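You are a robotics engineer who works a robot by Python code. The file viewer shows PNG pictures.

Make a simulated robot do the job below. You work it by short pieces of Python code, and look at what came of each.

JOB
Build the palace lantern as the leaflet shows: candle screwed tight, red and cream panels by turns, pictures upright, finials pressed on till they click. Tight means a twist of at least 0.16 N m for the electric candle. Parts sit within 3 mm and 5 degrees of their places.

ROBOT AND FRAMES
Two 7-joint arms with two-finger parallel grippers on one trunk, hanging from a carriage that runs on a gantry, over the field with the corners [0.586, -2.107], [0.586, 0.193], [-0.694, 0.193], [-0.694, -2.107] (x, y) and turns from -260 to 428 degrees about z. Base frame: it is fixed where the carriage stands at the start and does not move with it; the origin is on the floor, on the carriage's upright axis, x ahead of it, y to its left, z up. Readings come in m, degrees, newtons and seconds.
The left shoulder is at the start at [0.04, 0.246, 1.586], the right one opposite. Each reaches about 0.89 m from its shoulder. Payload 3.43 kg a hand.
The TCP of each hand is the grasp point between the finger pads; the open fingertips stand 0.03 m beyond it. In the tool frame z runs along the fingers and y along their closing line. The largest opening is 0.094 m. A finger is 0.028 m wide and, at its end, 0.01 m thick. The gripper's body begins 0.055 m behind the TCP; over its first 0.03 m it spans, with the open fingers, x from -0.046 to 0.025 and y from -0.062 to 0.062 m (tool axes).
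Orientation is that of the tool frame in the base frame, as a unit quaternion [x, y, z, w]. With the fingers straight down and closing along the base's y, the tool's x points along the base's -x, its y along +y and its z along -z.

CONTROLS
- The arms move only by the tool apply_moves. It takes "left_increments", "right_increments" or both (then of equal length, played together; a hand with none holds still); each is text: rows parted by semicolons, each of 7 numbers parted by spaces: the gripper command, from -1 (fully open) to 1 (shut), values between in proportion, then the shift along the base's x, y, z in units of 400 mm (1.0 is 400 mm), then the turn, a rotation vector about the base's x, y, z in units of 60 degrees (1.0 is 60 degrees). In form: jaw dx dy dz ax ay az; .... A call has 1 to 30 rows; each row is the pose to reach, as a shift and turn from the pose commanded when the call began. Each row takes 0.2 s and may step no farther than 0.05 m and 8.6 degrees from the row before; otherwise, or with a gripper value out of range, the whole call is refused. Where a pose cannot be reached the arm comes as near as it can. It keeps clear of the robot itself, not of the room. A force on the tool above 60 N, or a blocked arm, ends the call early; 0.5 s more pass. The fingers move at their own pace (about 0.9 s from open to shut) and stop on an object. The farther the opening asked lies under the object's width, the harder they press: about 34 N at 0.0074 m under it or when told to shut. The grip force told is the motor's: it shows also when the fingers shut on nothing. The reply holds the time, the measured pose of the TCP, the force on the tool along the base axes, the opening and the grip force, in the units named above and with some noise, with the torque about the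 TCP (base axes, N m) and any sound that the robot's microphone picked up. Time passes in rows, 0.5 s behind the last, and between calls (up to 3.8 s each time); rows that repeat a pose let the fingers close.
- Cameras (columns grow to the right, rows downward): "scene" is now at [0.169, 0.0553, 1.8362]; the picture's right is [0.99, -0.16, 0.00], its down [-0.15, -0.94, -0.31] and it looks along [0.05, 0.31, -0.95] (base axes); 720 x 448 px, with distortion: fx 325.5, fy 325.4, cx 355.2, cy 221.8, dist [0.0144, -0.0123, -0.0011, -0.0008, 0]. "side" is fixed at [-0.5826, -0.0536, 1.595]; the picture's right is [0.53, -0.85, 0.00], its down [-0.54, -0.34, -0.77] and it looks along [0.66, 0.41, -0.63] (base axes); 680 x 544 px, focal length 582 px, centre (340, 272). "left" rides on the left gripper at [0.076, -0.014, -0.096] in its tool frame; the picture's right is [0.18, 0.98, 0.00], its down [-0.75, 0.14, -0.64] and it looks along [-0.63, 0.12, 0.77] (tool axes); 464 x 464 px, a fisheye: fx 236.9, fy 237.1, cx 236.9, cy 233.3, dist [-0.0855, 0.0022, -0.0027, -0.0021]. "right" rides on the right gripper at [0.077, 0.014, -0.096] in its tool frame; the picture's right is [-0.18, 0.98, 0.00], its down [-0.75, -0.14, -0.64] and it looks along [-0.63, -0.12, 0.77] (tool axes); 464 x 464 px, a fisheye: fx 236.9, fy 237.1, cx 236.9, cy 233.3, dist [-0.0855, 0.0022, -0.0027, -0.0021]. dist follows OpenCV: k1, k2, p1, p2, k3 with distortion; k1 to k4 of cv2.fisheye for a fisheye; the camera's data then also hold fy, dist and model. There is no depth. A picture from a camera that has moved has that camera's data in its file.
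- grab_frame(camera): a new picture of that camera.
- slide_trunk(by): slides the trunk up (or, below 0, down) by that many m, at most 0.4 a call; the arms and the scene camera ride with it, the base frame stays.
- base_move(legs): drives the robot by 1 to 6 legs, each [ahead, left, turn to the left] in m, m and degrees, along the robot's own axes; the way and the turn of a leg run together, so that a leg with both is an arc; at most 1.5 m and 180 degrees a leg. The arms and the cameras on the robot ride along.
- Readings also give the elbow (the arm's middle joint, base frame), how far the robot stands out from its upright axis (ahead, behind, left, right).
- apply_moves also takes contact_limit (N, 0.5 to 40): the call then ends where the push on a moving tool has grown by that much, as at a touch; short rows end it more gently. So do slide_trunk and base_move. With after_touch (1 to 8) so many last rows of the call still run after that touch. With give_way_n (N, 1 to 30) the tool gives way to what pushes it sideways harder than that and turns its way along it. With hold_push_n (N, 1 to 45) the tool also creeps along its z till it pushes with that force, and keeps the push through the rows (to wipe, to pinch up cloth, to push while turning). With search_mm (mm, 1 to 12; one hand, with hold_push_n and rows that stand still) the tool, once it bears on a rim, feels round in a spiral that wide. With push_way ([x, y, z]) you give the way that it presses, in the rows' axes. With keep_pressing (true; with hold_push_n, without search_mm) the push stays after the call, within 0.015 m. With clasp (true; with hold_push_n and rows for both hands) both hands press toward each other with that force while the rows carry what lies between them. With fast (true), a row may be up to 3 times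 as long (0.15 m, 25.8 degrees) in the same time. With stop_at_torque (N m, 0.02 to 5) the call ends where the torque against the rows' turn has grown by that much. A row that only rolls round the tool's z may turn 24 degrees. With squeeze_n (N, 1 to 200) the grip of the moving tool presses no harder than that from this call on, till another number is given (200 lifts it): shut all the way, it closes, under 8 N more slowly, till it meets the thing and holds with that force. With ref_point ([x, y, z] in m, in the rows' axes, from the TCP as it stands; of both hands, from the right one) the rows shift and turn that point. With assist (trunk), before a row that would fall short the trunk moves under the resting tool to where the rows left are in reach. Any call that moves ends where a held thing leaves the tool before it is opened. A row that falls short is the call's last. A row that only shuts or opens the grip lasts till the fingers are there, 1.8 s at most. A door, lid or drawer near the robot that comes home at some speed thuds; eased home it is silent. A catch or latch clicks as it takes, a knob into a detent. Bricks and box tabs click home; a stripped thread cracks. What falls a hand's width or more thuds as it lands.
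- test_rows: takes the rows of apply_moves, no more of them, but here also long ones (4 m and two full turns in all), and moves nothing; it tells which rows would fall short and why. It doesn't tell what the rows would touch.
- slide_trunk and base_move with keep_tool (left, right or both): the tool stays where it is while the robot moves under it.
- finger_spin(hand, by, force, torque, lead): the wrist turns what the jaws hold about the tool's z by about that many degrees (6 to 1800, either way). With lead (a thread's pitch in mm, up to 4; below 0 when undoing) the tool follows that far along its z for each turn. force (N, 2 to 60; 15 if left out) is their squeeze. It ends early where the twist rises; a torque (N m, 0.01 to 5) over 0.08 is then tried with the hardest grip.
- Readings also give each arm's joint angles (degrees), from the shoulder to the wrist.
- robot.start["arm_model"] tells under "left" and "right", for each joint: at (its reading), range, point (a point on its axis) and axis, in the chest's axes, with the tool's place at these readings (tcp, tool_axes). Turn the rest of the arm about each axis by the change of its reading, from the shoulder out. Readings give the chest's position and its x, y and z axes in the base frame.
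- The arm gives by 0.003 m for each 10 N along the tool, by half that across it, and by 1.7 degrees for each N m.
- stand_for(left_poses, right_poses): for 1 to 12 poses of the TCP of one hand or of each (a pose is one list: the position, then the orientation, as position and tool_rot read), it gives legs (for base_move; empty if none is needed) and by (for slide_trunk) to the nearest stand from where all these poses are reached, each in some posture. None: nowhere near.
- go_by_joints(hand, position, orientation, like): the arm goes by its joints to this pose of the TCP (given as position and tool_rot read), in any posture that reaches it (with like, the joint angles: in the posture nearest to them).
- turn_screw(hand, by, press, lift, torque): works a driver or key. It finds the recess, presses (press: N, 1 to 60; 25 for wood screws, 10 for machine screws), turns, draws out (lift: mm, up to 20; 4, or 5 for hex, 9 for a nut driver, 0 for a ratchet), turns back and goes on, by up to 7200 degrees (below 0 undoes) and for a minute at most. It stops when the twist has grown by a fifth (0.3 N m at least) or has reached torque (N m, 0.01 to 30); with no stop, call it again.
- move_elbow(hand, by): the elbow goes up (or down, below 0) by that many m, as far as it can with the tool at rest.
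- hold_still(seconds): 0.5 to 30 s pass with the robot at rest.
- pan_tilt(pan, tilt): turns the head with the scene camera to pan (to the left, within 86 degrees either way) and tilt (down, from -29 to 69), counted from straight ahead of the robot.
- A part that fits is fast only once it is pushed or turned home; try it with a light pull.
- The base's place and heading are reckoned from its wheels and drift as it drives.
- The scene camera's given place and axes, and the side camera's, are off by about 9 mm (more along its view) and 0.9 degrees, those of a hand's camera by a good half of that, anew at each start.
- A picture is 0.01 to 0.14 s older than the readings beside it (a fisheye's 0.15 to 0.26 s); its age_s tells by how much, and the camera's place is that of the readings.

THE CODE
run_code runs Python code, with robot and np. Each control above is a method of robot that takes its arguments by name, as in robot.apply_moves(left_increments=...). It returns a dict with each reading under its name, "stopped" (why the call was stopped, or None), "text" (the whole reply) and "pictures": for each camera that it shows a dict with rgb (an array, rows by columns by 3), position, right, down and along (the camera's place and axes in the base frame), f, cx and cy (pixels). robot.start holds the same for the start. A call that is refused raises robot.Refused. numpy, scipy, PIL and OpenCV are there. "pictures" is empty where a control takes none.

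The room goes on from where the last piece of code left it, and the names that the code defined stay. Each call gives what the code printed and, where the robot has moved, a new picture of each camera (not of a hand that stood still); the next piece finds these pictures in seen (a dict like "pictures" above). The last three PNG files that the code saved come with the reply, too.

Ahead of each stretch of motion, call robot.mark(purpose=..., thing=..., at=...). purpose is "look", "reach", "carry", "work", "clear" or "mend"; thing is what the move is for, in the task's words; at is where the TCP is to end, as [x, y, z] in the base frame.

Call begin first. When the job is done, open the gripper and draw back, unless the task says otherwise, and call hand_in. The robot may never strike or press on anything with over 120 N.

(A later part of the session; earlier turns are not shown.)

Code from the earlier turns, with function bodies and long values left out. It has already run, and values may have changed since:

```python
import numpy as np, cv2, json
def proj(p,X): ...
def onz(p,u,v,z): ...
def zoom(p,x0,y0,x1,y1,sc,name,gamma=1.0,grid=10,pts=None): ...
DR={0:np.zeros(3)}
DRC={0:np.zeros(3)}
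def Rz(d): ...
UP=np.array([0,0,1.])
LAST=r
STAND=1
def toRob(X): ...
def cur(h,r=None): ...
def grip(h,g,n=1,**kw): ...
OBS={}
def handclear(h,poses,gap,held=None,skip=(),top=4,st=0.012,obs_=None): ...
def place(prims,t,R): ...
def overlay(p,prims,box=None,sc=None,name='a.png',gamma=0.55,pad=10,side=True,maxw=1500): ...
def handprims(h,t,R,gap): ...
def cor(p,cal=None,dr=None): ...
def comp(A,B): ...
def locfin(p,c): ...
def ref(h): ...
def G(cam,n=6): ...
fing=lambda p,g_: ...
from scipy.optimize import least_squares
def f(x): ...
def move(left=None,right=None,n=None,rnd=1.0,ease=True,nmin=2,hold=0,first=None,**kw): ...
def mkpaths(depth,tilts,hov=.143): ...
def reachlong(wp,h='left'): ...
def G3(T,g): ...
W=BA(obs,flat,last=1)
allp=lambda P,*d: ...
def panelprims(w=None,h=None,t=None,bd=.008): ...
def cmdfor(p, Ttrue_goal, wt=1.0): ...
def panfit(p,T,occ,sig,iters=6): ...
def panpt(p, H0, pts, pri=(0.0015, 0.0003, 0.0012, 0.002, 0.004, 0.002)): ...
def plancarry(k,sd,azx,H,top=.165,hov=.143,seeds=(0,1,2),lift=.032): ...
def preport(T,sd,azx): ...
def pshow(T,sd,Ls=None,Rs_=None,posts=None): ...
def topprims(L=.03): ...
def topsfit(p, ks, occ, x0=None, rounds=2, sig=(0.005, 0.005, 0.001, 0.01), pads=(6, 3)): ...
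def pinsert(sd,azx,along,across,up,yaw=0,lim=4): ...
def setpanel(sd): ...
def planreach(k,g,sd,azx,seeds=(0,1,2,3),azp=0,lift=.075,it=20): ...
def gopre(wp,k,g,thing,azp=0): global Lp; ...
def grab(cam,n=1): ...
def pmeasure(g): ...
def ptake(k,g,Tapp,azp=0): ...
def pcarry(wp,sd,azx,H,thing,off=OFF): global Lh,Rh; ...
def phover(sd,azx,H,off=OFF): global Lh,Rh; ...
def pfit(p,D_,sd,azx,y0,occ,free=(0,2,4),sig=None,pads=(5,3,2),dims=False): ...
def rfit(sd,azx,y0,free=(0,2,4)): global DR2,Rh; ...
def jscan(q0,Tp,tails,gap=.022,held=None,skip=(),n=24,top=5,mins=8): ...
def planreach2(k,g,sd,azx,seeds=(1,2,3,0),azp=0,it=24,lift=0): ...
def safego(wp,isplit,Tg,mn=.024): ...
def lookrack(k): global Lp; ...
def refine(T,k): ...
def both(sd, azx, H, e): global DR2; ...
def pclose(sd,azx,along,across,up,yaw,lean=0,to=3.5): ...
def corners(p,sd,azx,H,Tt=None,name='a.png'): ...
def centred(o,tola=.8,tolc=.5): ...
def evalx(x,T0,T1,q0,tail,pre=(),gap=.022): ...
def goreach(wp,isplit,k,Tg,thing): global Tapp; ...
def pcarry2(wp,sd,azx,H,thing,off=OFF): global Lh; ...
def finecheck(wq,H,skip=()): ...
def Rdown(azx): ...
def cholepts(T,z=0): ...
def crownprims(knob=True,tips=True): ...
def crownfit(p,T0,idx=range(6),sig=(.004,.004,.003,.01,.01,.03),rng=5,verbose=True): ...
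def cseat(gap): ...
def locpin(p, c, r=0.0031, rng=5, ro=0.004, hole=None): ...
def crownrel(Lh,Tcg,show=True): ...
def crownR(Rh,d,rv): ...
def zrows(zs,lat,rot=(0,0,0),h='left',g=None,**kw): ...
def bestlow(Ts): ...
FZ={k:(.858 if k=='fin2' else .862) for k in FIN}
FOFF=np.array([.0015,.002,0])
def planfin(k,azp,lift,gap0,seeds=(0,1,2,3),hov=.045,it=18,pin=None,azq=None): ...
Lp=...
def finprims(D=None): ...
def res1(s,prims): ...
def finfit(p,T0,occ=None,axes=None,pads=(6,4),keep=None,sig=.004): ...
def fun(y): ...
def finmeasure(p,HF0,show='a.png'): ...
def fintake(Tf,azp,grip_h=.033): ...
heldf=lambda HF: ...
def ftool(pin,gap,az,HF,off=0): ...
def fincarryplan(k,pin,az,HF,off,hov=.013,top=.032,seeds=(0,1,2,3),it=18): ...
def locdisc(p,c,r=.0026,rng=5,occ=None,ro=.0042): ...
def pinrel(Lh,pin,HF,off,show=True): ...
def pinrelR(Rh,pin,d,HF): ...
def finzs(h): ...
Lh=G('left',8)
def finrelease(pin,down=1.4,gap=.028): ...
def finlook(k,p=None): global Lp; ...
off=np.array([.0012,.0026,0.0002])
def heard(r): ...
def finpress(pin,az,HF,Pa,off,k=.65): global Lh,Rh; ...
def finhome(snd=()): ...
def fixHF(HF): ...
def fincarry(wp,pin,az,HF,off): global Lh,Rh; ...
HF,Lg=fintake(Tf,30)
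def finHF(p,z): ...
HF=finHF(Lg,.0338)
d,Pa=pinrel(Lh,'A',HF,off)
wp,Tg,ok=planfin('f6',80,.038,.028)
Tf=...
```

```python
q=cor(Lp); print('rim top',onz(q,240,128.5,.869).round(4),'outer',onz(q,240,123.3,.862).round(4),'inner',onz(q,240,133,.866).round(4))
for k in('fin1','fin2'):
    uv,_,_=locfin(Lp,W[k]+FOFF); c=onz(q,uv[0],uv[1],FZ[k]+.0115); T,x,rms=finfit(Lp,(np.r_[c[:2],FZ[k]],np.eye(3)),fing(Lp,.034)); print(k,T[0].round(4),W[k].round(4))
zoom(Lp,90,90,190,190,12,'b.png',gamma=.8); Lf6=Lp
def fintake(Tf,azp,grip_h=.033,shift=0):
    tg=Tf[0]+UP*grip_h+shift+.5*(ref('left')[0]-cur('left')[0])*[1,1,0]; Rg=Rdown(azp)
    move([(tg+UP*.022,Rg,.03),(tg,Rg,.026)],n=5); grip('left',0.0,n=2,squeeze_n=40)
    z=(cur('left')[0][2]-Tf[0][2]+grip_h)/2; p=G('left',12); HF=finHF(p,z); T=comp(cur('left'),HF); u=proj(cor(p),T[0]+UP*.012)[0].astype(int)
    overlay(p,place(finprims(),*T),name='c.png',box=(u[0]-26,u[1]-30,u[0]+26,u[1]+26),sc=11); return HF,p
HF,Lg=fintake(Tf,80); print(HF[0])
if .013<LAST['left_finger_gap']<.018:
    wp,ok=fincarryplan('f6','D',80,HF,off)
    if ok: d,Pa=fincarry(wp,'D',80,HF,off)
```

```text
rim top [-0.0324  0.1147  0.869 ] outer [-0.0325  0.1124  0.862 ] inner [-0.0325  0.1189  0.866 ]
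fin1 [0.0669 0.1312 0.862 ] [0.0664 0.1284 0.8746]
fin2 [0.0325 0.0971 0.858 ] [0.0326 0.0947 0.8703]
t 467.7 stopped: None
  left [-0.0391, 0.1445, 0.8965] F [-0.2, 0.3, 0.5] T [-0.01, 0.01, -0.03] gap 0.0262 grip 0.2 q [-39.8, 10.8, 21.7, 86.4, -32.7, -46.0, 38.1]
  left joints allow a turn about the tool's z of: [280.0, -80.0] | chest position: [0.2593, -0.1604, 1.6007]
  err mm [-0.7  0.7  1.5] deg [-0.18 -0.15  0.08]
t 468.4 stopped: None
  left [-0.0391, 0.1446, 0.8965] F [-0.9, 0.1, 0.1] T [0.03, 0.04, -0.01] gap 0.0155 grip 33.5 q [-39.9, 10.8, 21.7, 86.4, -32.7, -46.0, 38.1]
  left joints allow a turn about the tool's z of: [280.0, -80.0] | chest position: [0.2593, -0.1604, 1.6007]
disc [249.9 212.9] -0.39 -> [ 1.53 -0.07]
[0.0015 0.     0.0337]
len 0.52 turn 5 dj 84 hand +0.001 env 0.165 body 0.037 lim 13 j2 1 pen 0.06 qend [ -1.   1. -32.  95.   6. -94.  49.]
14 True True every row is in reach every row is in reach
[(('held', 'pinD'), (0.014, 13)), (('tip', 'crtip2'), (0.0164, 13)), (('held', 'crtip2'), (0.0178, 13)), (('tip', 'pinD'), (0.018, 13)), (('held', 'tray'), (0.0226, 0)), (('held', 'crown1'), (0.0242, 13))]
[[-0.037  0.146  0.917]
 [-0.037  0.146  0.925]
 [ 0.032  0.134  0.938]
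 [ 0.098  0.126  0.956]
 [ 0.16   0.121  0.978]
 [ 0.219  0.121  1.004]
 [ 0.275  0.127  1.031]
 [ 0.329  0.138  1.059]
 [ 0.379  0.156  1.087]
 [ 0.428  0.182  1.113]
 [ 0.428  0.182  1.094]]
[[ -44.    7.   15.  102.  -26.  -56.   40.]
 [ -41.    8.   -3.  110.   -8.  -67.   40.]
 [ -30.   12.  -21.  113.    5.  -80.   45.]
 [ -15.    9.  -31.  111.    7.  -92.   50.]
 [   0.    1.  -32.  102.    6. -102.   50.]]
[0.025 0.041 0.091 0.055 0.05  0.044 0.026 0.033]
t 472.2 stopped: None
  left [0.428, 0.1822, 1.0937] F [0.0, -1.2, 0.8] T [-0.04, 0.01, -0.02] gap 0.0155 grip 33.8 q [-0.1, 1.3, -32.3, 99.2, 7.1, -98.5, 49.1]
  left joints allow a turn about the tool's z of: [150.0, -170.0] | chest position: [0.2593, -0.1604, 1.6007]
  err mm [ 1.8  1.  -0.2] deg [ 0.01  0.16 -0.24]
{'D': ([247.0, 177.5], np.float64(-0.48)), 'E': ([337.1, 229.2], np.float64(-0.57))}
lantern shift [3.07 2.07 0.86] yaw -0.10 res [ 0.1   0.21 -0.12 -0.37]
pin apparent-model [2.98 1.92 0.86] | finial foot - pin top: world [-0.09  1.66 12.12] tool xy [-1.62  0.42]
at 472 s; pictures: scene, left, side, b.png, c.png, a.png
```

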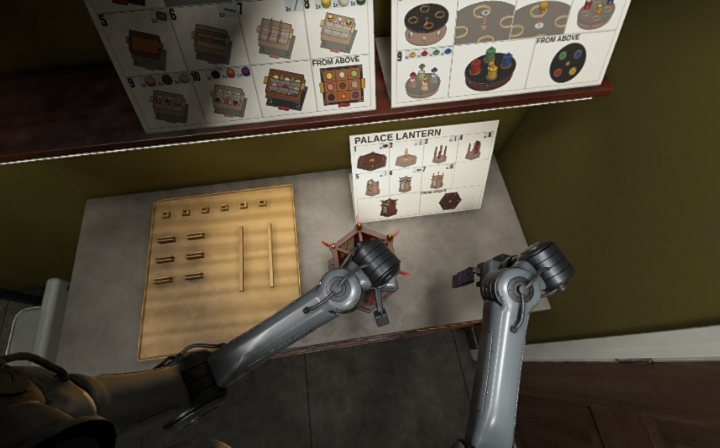

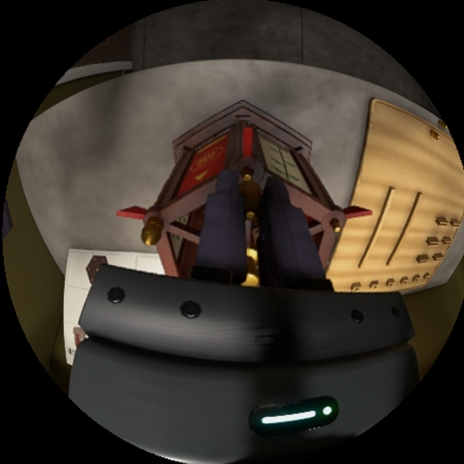

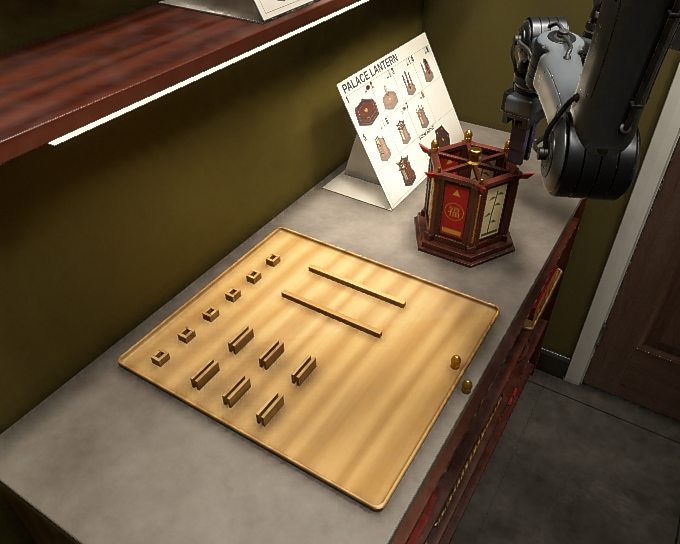

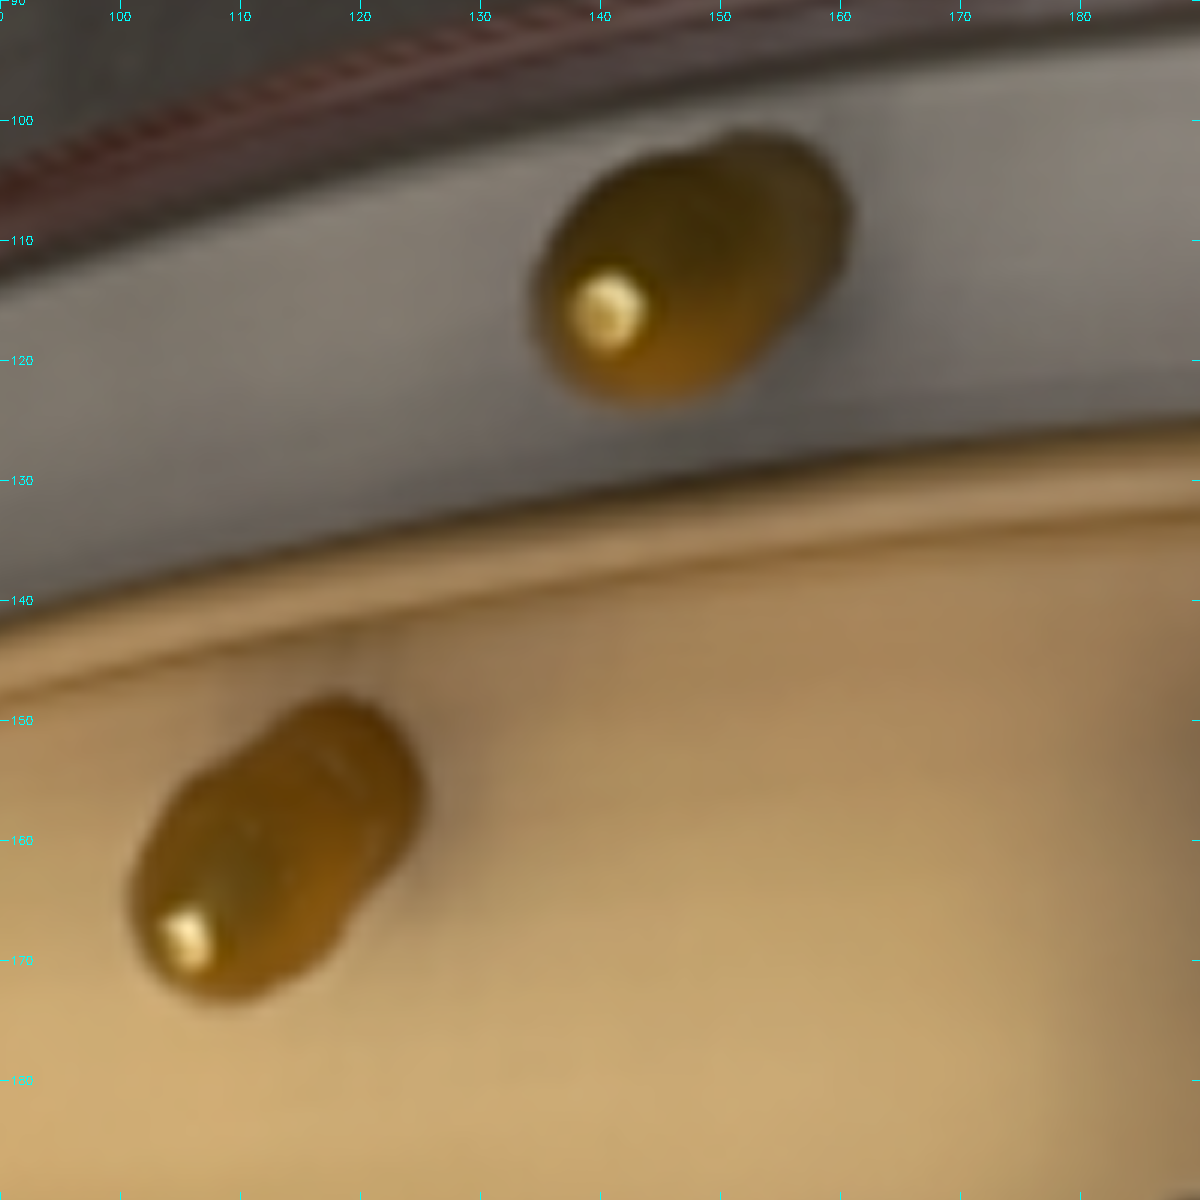

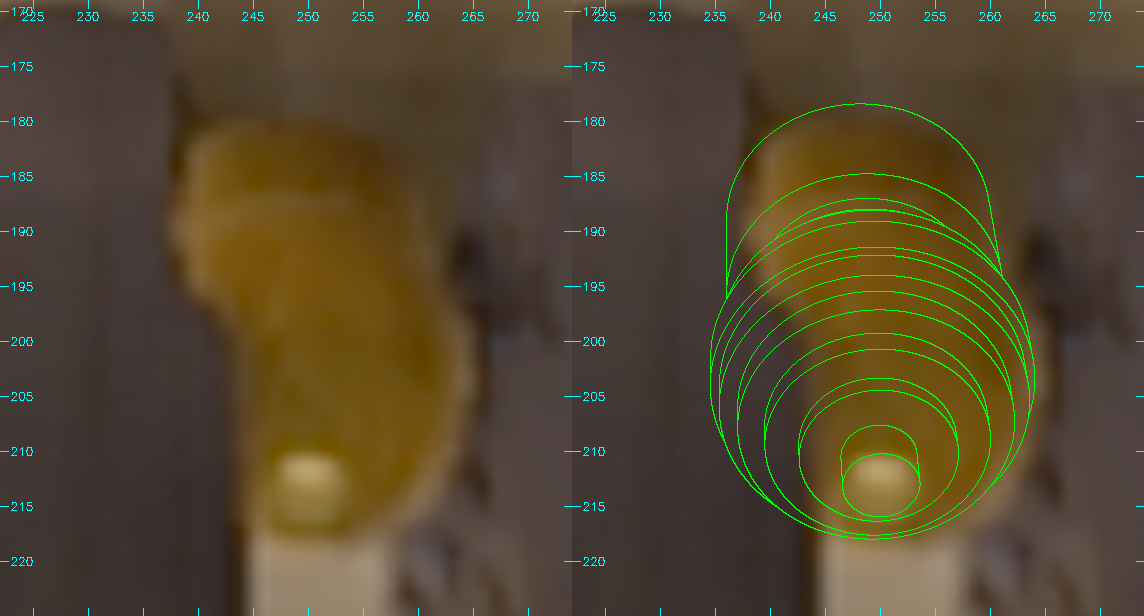

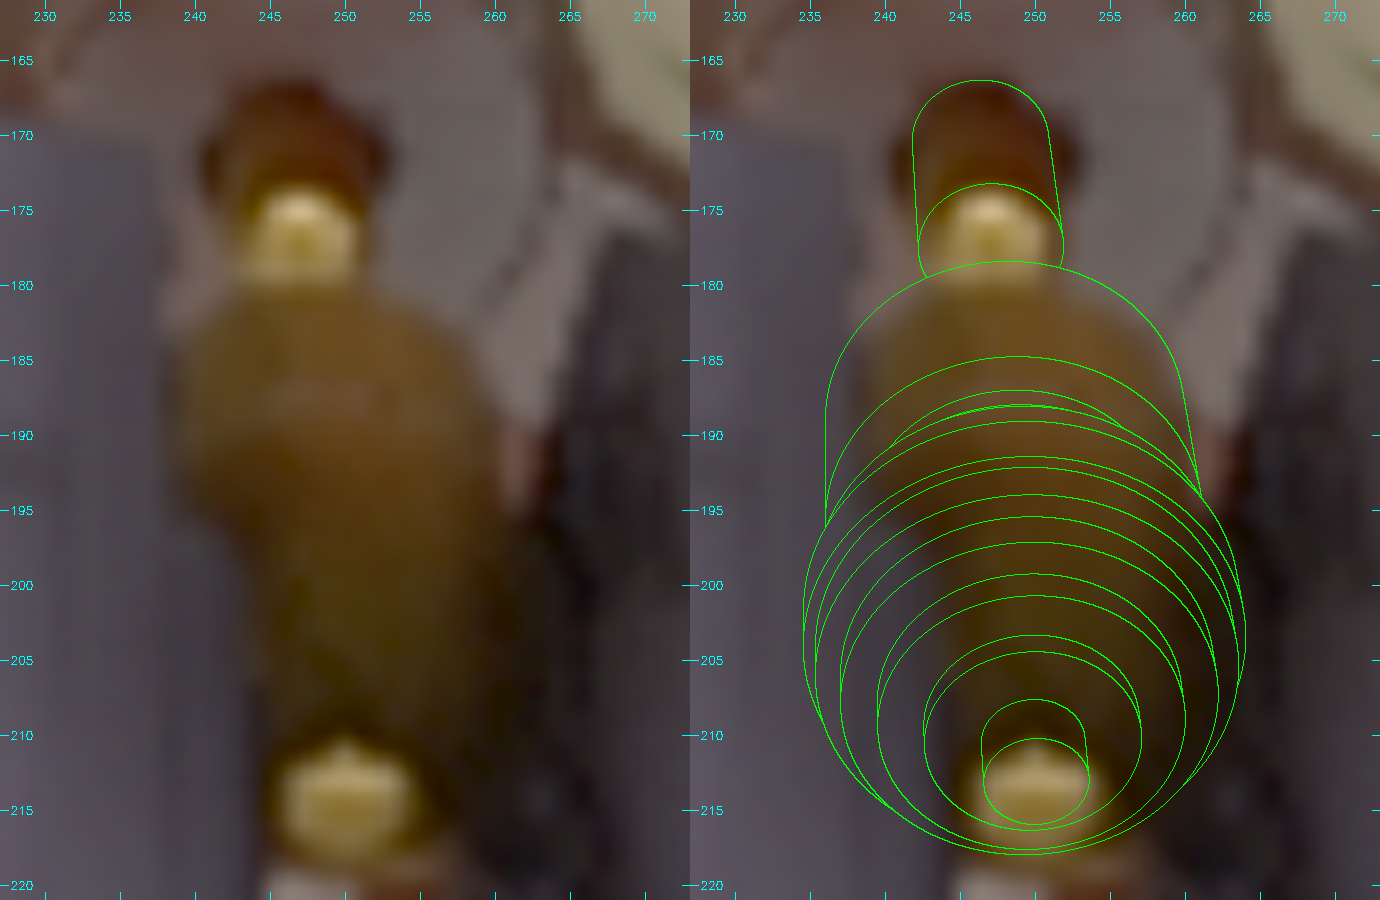

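```python
HF=(np.array([.0011,.0001,.0337]),HF[1])
ok=finpress('D',80,HF,Pa,off,k=.8); print(ok)
```

```text
offset [-0.1   2.1  12.17]
t 476.8 stopped: stopped in row 20 (left hand): the force on the tool changed by as much as was asked; the commanded pose now lies on the row's line, as far along as the tool got
  left [0.4256, 0.181, 1.0708] F [-0.7, -0.1, 0.7] T [-0.04, -0.04, 0.0] gap 0.0155 grip 33.8 q [-0.5, 1.0, -32.1, 95.7, 7.1, -94.8, 48.8]
  left joints allow a turn about the tool's z of: [290.0, -180.0] | chest position: [0.2593, -0.1604, 1.6007] | heard: snap
  moved mm [ -2.4  -1.2 -22.9]
below pin top 10.7 ['heard: snap']
t 479.0 stopped: stopped in row 8 (left hand): the force on the tool changed by as much as was asked; the commanded pose now lies on the row's line, as far along as the tool got
  left [0.4258, 0.181, 1.0708] F [0.4, 0.0, -0.4] T [-0.02, -0.06, -0.03] gap 0.0155 grip 34.3 q [-0.4, 1.0, -32.2, 95.7, 7.2, -94.8, 48.8]
  left joints allow a turn about the tool's z of: [290.0, -180.0] | chest position: [0.2593, -0.1604, 1.6006]
  moved mm [ 0.2 -0.   0. ]
['heard: snap']
t 480.4 stopped: None
  left [0.4264, 0.1807, 1.0722] F [0.1, -0.4, -0.4] T [0.0, -0.03, 0.0] gap 0.0155 grip 34.1 q [-0.5, 1.1, -32.2, 95.8, 7.2, -95.0, 48.8]
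  left joints allow a turn about the tool's z of: [290.0, -180.0] | chest position: [0.2593, -0.1604, 1.6007]
  moved mm [ 0.6 -0.3  1.4]
pull [0.36, 0.5, -1.93]
True
at 480 s; pictures: scene, left, side
```

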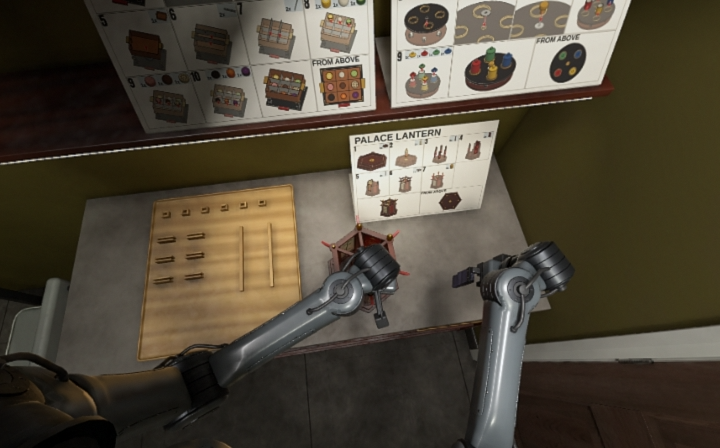

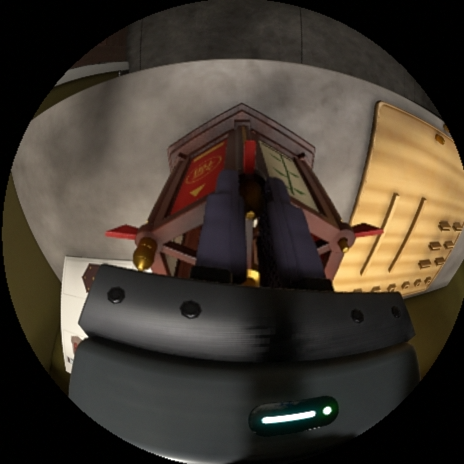

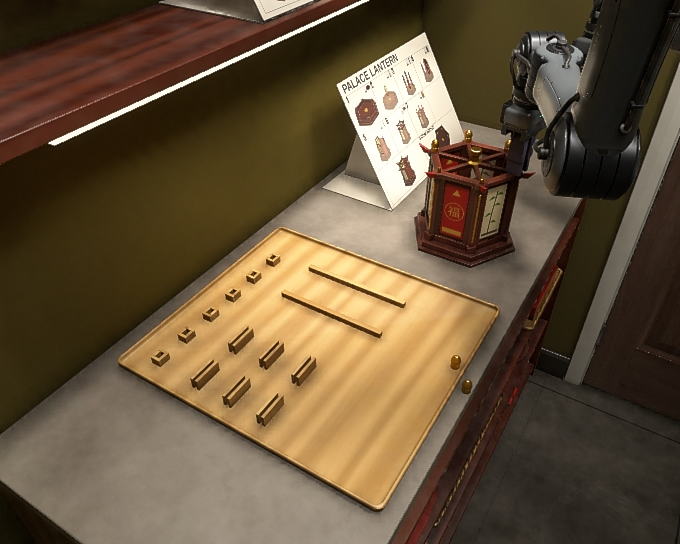

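```python
finrelease('D')
OBS['rimF']=(np.array([.009,.113,.8595]),np.eye(3),np.array([.231,.004,.0095]))
FOFF0=FOFF.copy(); FOFF=np.array([.0005,.0028+.0045,0])
wp,Tg,ok=planfin('fin1',90,.038,.028); FOFF=np.array([.0005,.0028,0])
if ok:
    robot.mark(purpose='reach',thing='finial',at=[float(v) for v in toRob(Tg[0])])
    move(wp); Tf=finlook('fin1'); sh=np.array([0,.0045,0]); overlay(Lp,handprims('left',Tf[0]+UP*.034+sh,Rdown(90),.028)[:4:2],name='b.png',box=(180,110,320,220),sc=6)
```

```text
t 481.2 stopped: None
  left [0.4258, 0.18, 1.0708] F [0.0, 0.7, 0.1] T [0.01, -0.01, -0.01] gap 0.0284 grip 0.2 q [-0.5, 1.0, -32.2, 95.6, 7.2, -94.8, 48.8]
  left joints allow a turn about the tool's z of: [290.0, -180.0] | chest position: [0.2593, -0.1604, 1.6007]
len 0.42 turn 21 dj 81 hand +0.004 env 0.165 body 0.043 lim 15 j2 4 pen 0.00 qend [-37.   7.   9.  92. -19. -54.  46.]
12 True True every row is in reach every row is in reach
[(('tip', 'finD'), (0.0072, 0)), (('tip', 'crtip2'), (0.0194, 0)), (('tip', 'pinD'), (0.0227, 0)), (('tip', 'fin1'), (0.0268, 10)), (('finger', 'finD'), (0.0289, 0))]
[[0.428 0.181 1.099]
 [0.428 0.181 1.109]
 [0.395 0.166 1.116]
 [0.358 0.158 1.103]
 [0.316 0.153 1.076]
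 [0.27  0.152 1.04 ]
 [0.222 0.151 1.002]
 [0.172 0.149 0.969]
 [0.12  0.145 0.946]
 [0.067 0.136 0.94 ]]
[[ -7.   8. -34. 112.   8. -98.  51.]
 [-18.  15. -32. 117.  10. -87.  52.]
 [-30.  15. -21. 113.   8. -73.  48.]
 [-38.   9.  -4. 106.  -4. -63.  46.]
 [-41.   4.  13. 102. -24. -60.  48.]]
[0.025 0.033 0.032 0.038 0.041 0.086 0.035 0.027]
t 483.9 stopped: None
  left [0.0646, 0.1339, 0.9392] F [0.4, -0.4, 1.3] T [-0.03, -0.02, -0.02] gap 0.0332 grip 0.1 q [-41.0, 4.4, 13.3, 101.5, -24.3, -59.4, 48.0]
  left joints allow a turn about the tool's z of: [310.0, -40.0] | chest position: [0.2591, -0.1596, 1.6007]
  err mm [-0.6  0.  -0.8] deg [ 0.08 -0.08  0.06]
apparent-model [-0.83  1.29] rms 0.045
at 484 s; pictures: scene, left, side, a.png, b.png
```

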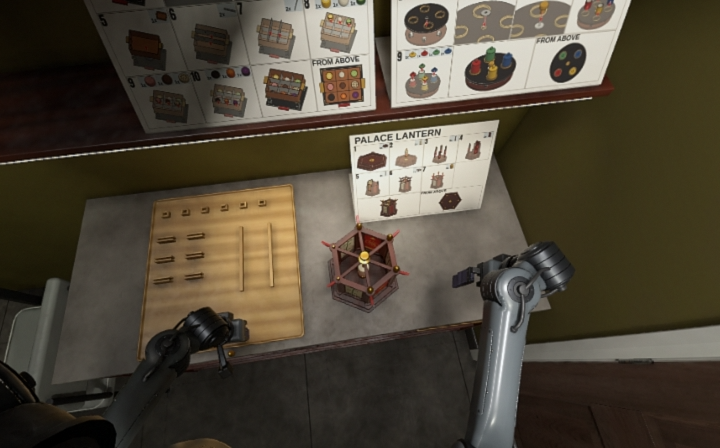

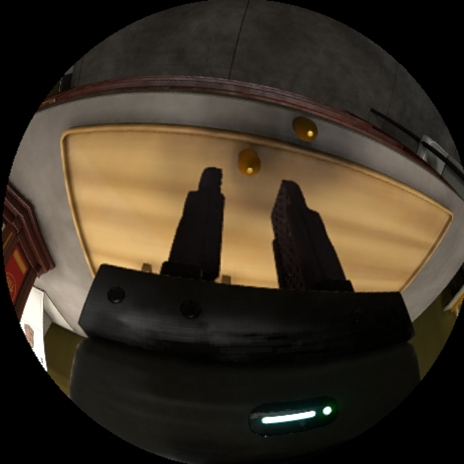

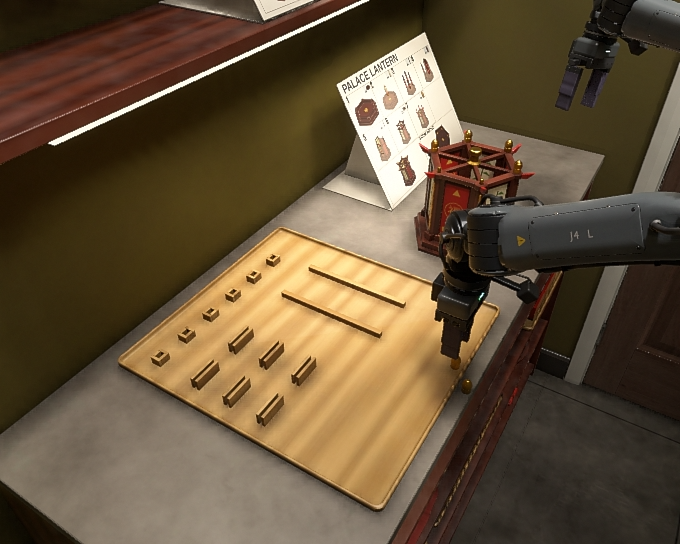

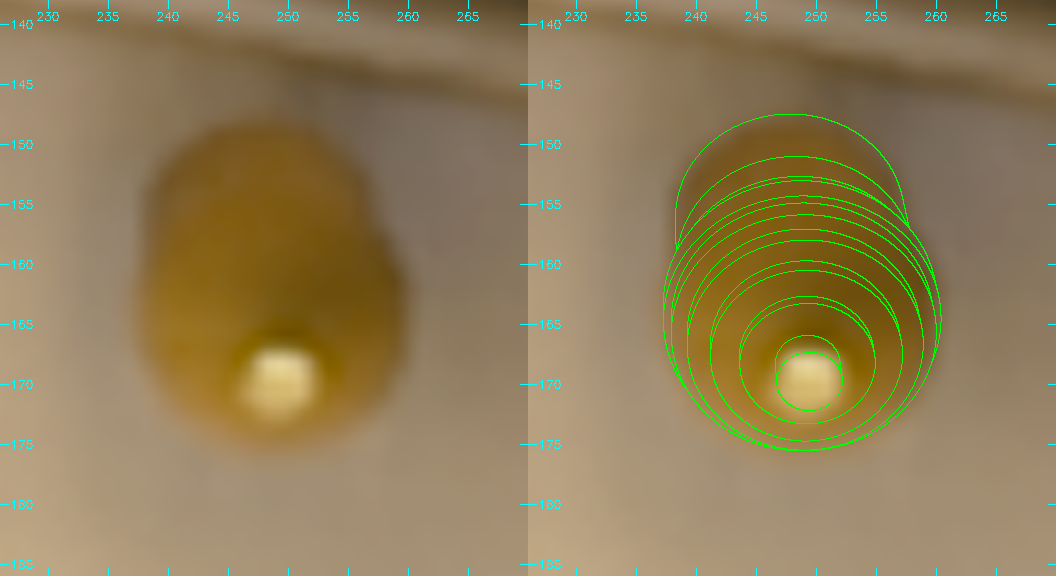

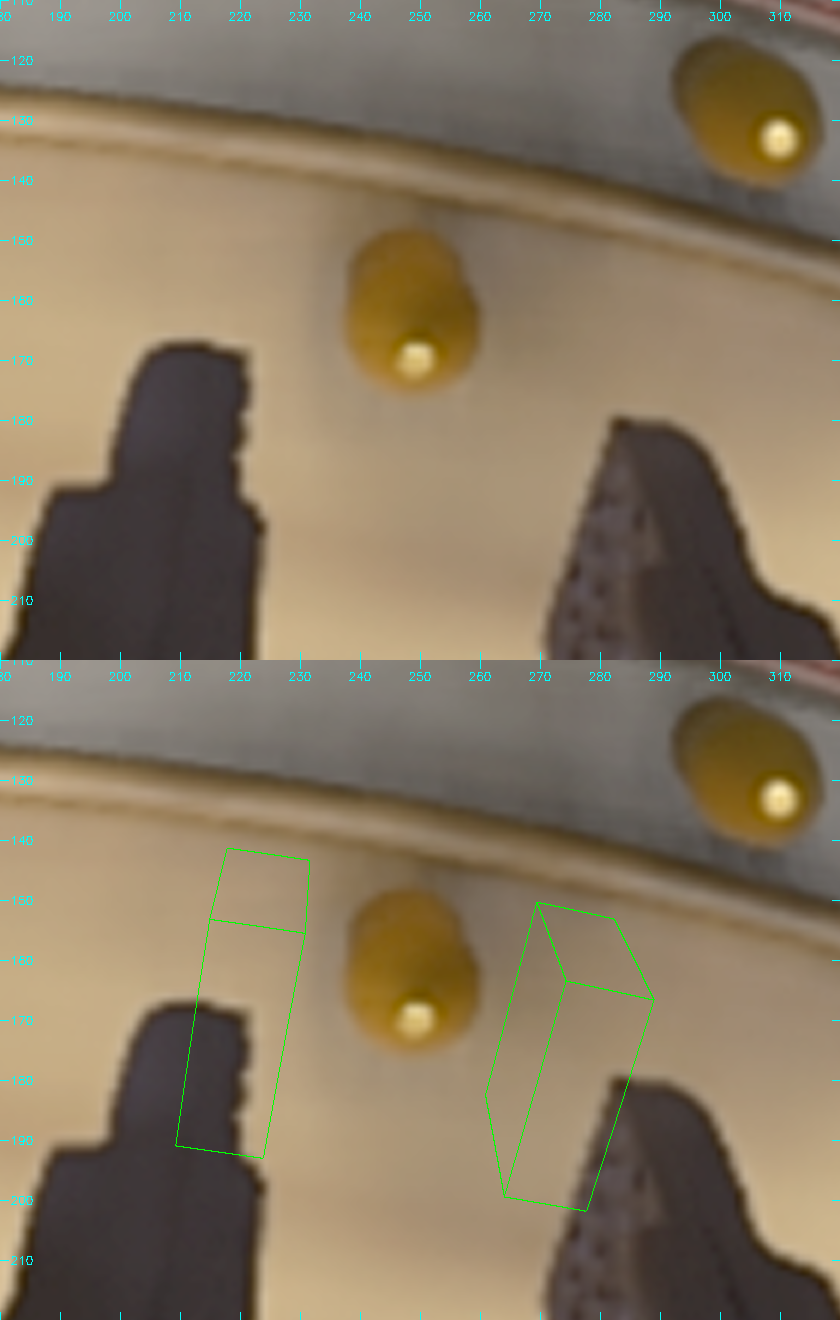

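```python
def finHF(p,z,x0=0):
    d_=DR[STAND]; c_=DRC[STAND]; Z=Rz(np.degrees(d_[2])); Tt=(Z@(np.array(p['tcp'])-c_)+c_+np.array([d_[0],d_[1],0]),Z@np.array(p['Rt'])); q=cor(p)
    top=lambda x:Tt[0]+Tt[1]@np.array([x[0],x[1],z-.025])
    uv,s_=locdisc(p,top([x0,0]),r=.0022,rng=6,ro=.0032); x=least_squares(lambda x:proj(q,top(x))[0]-uv,[x0,0]).x; print('disc',uv.round(1),round(s_,2),'->',(x*1000).round(2))
    return (np.array([x[0],(x[1]+.0001)/2,z]),np.diag([1.,-1,-1]))
def fintake(Tf,azp,grip_h=.033,shift=np.zeros(3)):
    tg=Tf[0]+UP*grip_h+shift+.5*(ref('left')[0]-cur('left')[0])*[1,1,0]; Rg=Rdown(azp)
    r=move([(tg+UP*.022,Rg,.03),(tg,Rg,.026)],n=5); grip('left',0.0,n=2,squeeze_n=40)
    z=(cur('left')[0][2]-Tf[0][2]+grip_h)/2; p=G('left',12); HF=finHF(p,z,-shift@Rg[:,0]); T=comp(cur('left'),HF); u=proj(cor(p),T[0]+UP*.012)[0].astype(int)
    overlay(p,place(finprims(),*T),name='c.png',box=(u[0]-26,u[1]-30,u[0]+26,u[1]+26),sc=11); return HF,p
HF,Lg=fintake(Tf,90,.035,np.array([0,.005,0])); print(HF[0])
if .013<LAST['left_finger_gap']<.018:
    wp,ok=fincarryplan('fin1','F',130,HF,off)
    if ok: d,Pa=fincarry(wp,'F',130,HF,off)
```

```text
t 485.6 stopped: None
  left [0.0651, 0.1339, 0.8967] F [-0.5, 0.1, 0.7] T [-0.02, 0.02, -0.04] gap 0.0263 grip 0.1 q [-37.4, 6.2, 9.7, 92.0, -18.8, -54.1, 45.6]
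  left joints allow a turn about the tool's z of: [330.0, -50.0] | chest position: [0.2591, -0.1596, 1.6007]
  err mm [ 1.1  1.1 -0.3] deg [-0.08 -0.08  0.06]
t 486.8 stopped: None
  left [0.0651, 0.1339, 0.8968] F [-1.6, 0.3, 0.9] T [0.0, -0.01, 0.01] gap 0.0154 grip 34.5 q [-37.4, 6.2, 9.7, 92.0, -18.8, -54.1, 45.6]
  left joints allow a turn about the tool's z of: [330.0, -50.0] | chest position: [0.2591, -0.1596, 1.6007]
disc [251.6 207.1] -0.38 -> [4.49 0.27]
[0.0045 0.0002 0.0349]
len 0.39 turn 41 dj 57 hand +0.000 env 0.069 body 0.062 lim 14 j2 0 pen 0.08 qend [  2.   0. -10.  92.   9. -94.  76.]
12 True True every row is in reach every row is in reach
[(('held', 'pinF'), (0.014, 11)), (('tip', 'crtip0'), (0.0151, 11)), (('held', 'crtip0'), (0.016, 11)), (('held', 'rimF'), (0.0169, 0)), (('tip', 'pinF'), (0.0189, 11)), (('tip', 'rimF'), (0.0205, 0))]
[[0.066 0.135 0.919]
 [0.066 0.135 0.927]
 [0.113 0.153 0.94 ]
 [0.153 0.172 0.958]
 [0.189 0.191 0.98 ]
 [0.222 0.211 1.006]
 [0.253 0.233 1.033]
 [0.283 0.256 1.061]
 [0.316 0.283 1.089]
 [0.35  0.312 1.114]
 [0.35  0.312 1.095]]
[[ -36.    3.    7.  101.  -15.  -65.   50.]
 [ -30.    3.    0.  104.   -7.  -74.   55.]
 [ -22.    4.   -5.  107.   -0.  -83.   61.]
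 [ -12.    3.   -9.  106.    5.  -92.   68.]
 [   2.    1.  -11.   99.    9. -101.   77.]]
[0.043 0.069 0.066 0.031 0.044 0.039 0.015 0.032]
t 490.0 stopped: None
  left [0.3487, 0.3083, 1.0952] F [0.6, 0.0, -0.3] T [0.03, 0.02, 0.02] gap 0.0154 grip 34.2 q [2.0, 1.5, -12.1, 96.8, 11.1, -98.5, 75.0]
  left joints allow a turn about the tool's z of: [200.0, -140.0] | chest position: [0.2591, -0.1596, 1.6007]
  err mm [ 0.3 -1.9  0.1] deg [ 0.2   0.16 -0.05]
{'E': ([349.6, 105.6], np.float64(-0.58)), 'F': ([247.4, 173.8], np.float64(-0.57))}
lantern shift [ 1.78  1.81 -1.17] yaw 0.26 res [ 0.36  0.02 -0.29  0.02]
pin apparent-model [ 1.47  1.32 -1.17] | finial foot - pin top: world [-0.04 -0.53 14.47] tool xy [0.32 0.37]
at 490 s; pictures: scene, left, side, c.png, a.png
```

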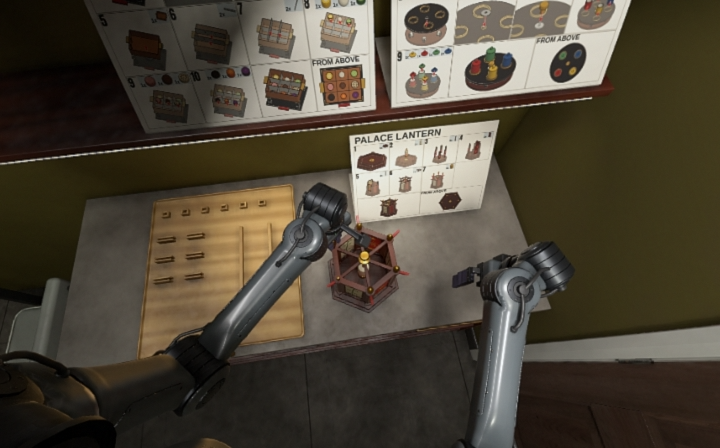

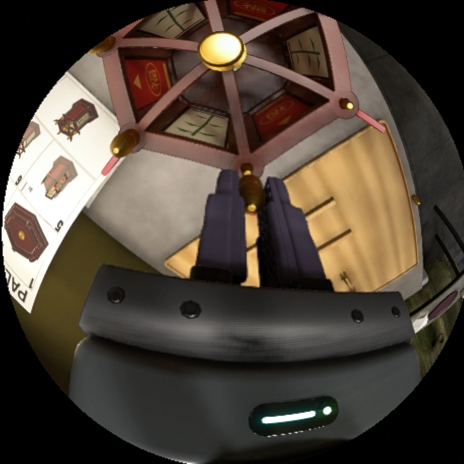

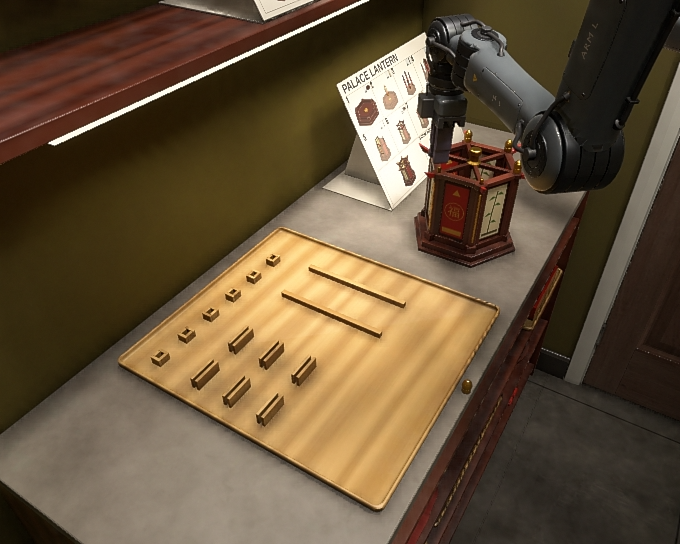

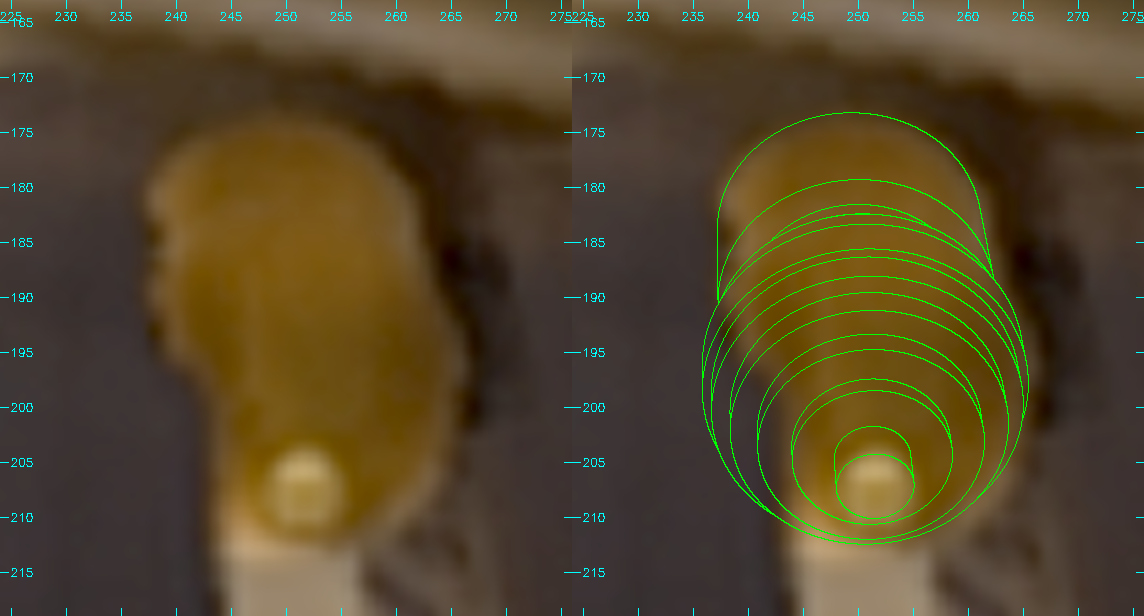

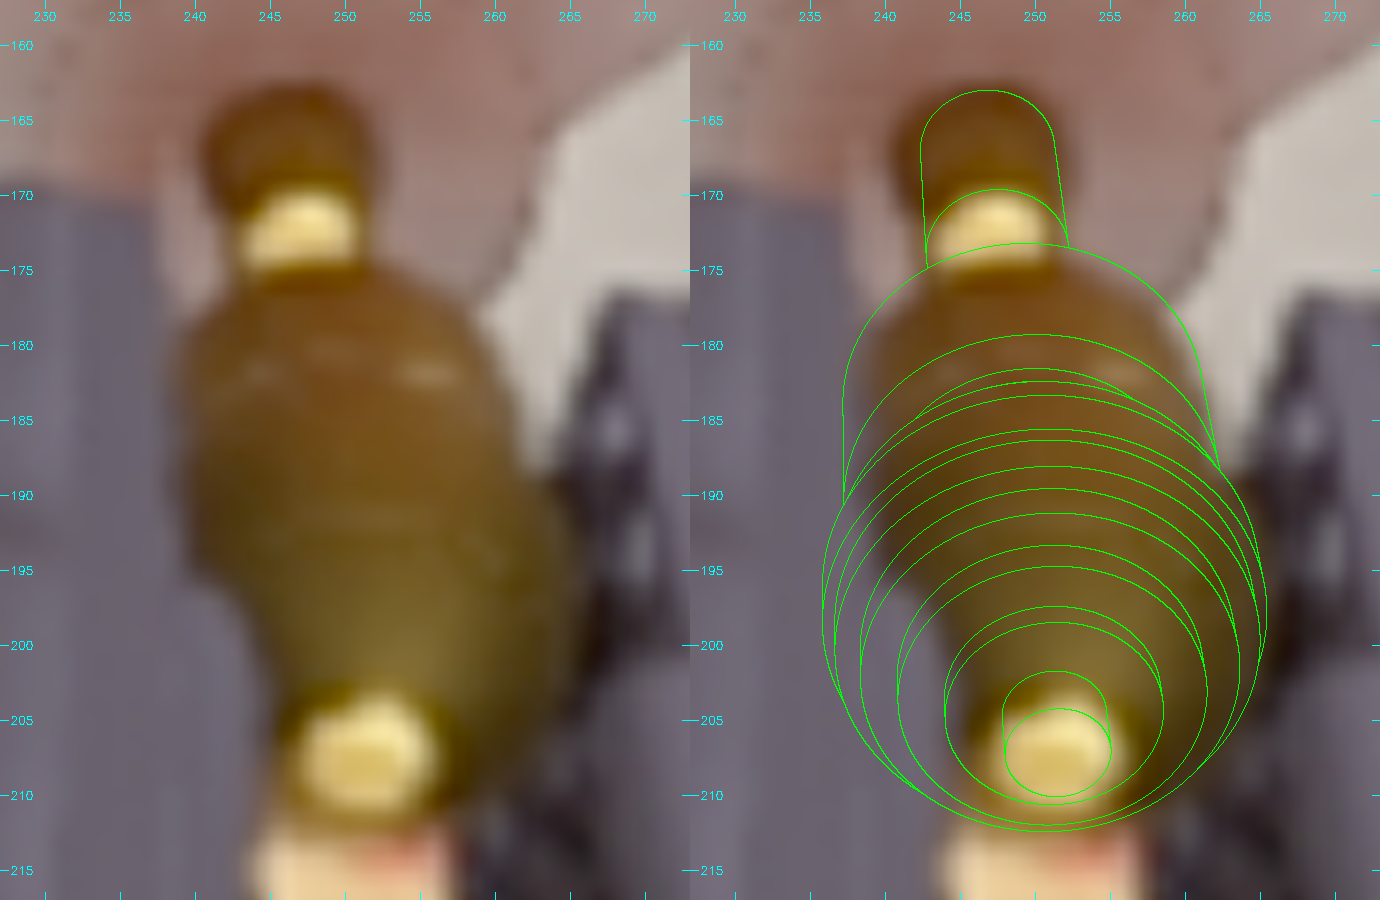

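```python
import inspect
ok=finpress('F',130,HF,Pa,off); print(ok)
```

```text
offset [-0.04 -0.53 14.47]
t 493.6 stopped: stopped in row 16 (left hand): the force on the tool changed by as much as was asked; the commanded pose now lies on the row's line, as far along as the tool got
  left [0.3489, 0.3101, 1.0736] F [-0.4, -0.6, 0.0] T [0.0, 0.0, 0.01] gap 0.0154 grip 34.2 q [2.0, 0.8, -11.5, 93.0, 11.1, -94.9, 74.3]
  left joints allow a turn about the tool's z of: [320.0, -150.0] | chest position: [0.2591, -0.1596, 1.6007]
  moved mm [  0.2   1.8 -21.6]
below pin top 7.1 []
t 495.8 stopped: stopped in row 8 (left hand): the force on the tool changed by as much as was asked; the commanded pose now lies on the row's line, as far along as the tool got
  left [0.3482, 0.3109, 1.0727] F [-0.6, -0.8, 2.4] T [0.0, -0.01, 0.0] gap 0.0154 grip 33.9 q [2.3, 0.9, -11.7, 92.7, 11.2, -95.1, 74.4]
  left joints allow a turn about the tool's z of: [320.0, -150.0] | chest position: [0.2591, -0.1596, 1.6007]
  moved mm [-0.7  0.8 -0.9]
[]
False
at 496 s; pictures: scene, left, side
```

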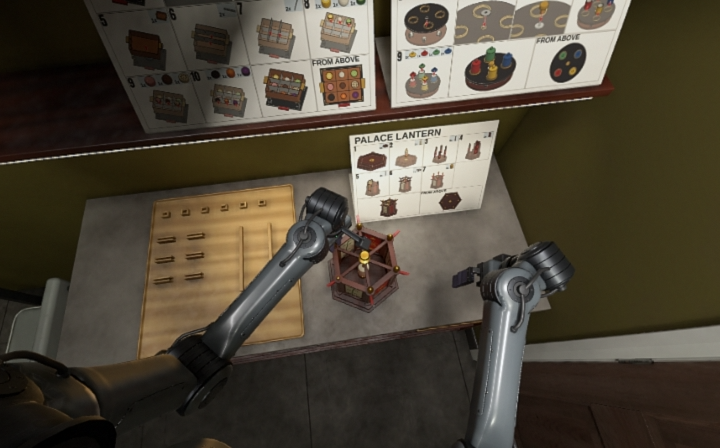

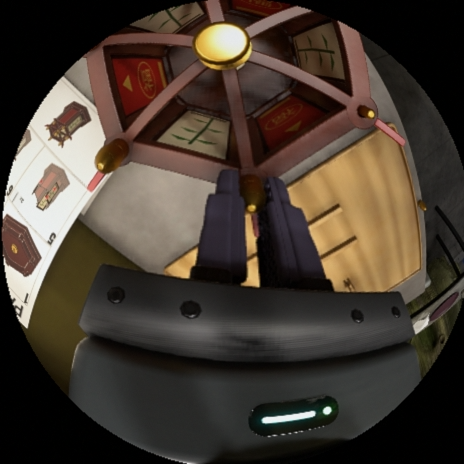

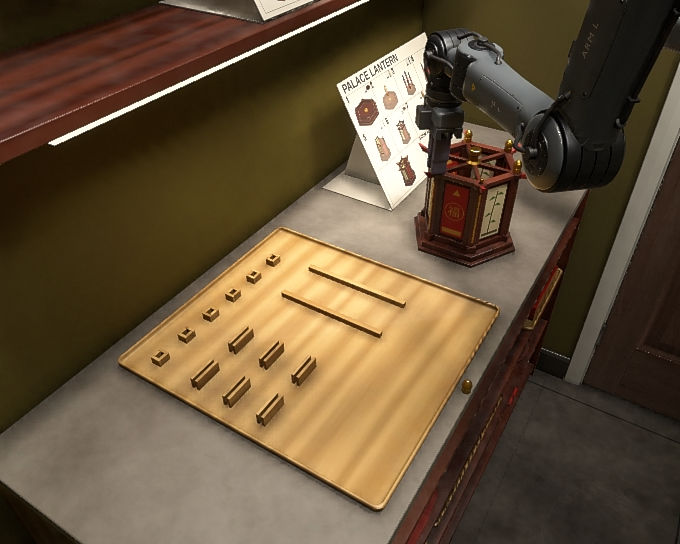

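```python
Lh=G('left',12)
T=comp(cur('left'),HF); print((T[0]-Pa)*1000)
u=proj(cor(Lh),T[0]+UP*.012)[0].astype(int)
overlay(Lh,place(finprims(),*T),name='a.png',box=(u[0]-36,u[1]-40,u[0]+36,u[1]+30),sc=10)
Rh=G('right',12)
u=proj(cor(Rh),T[0]+UP*.012)[0].astype(int); print(u)
overlay(Rh,place(finprims(),*T),name='b.png',box=(u[0]-36,u[1]-36,u[0]+36,u[1]+36),sc=10)
```

```text
[-0.7311  1.9936 -8.0342]
[440 173]
at 496 s; pictures: a.png, b.png
```

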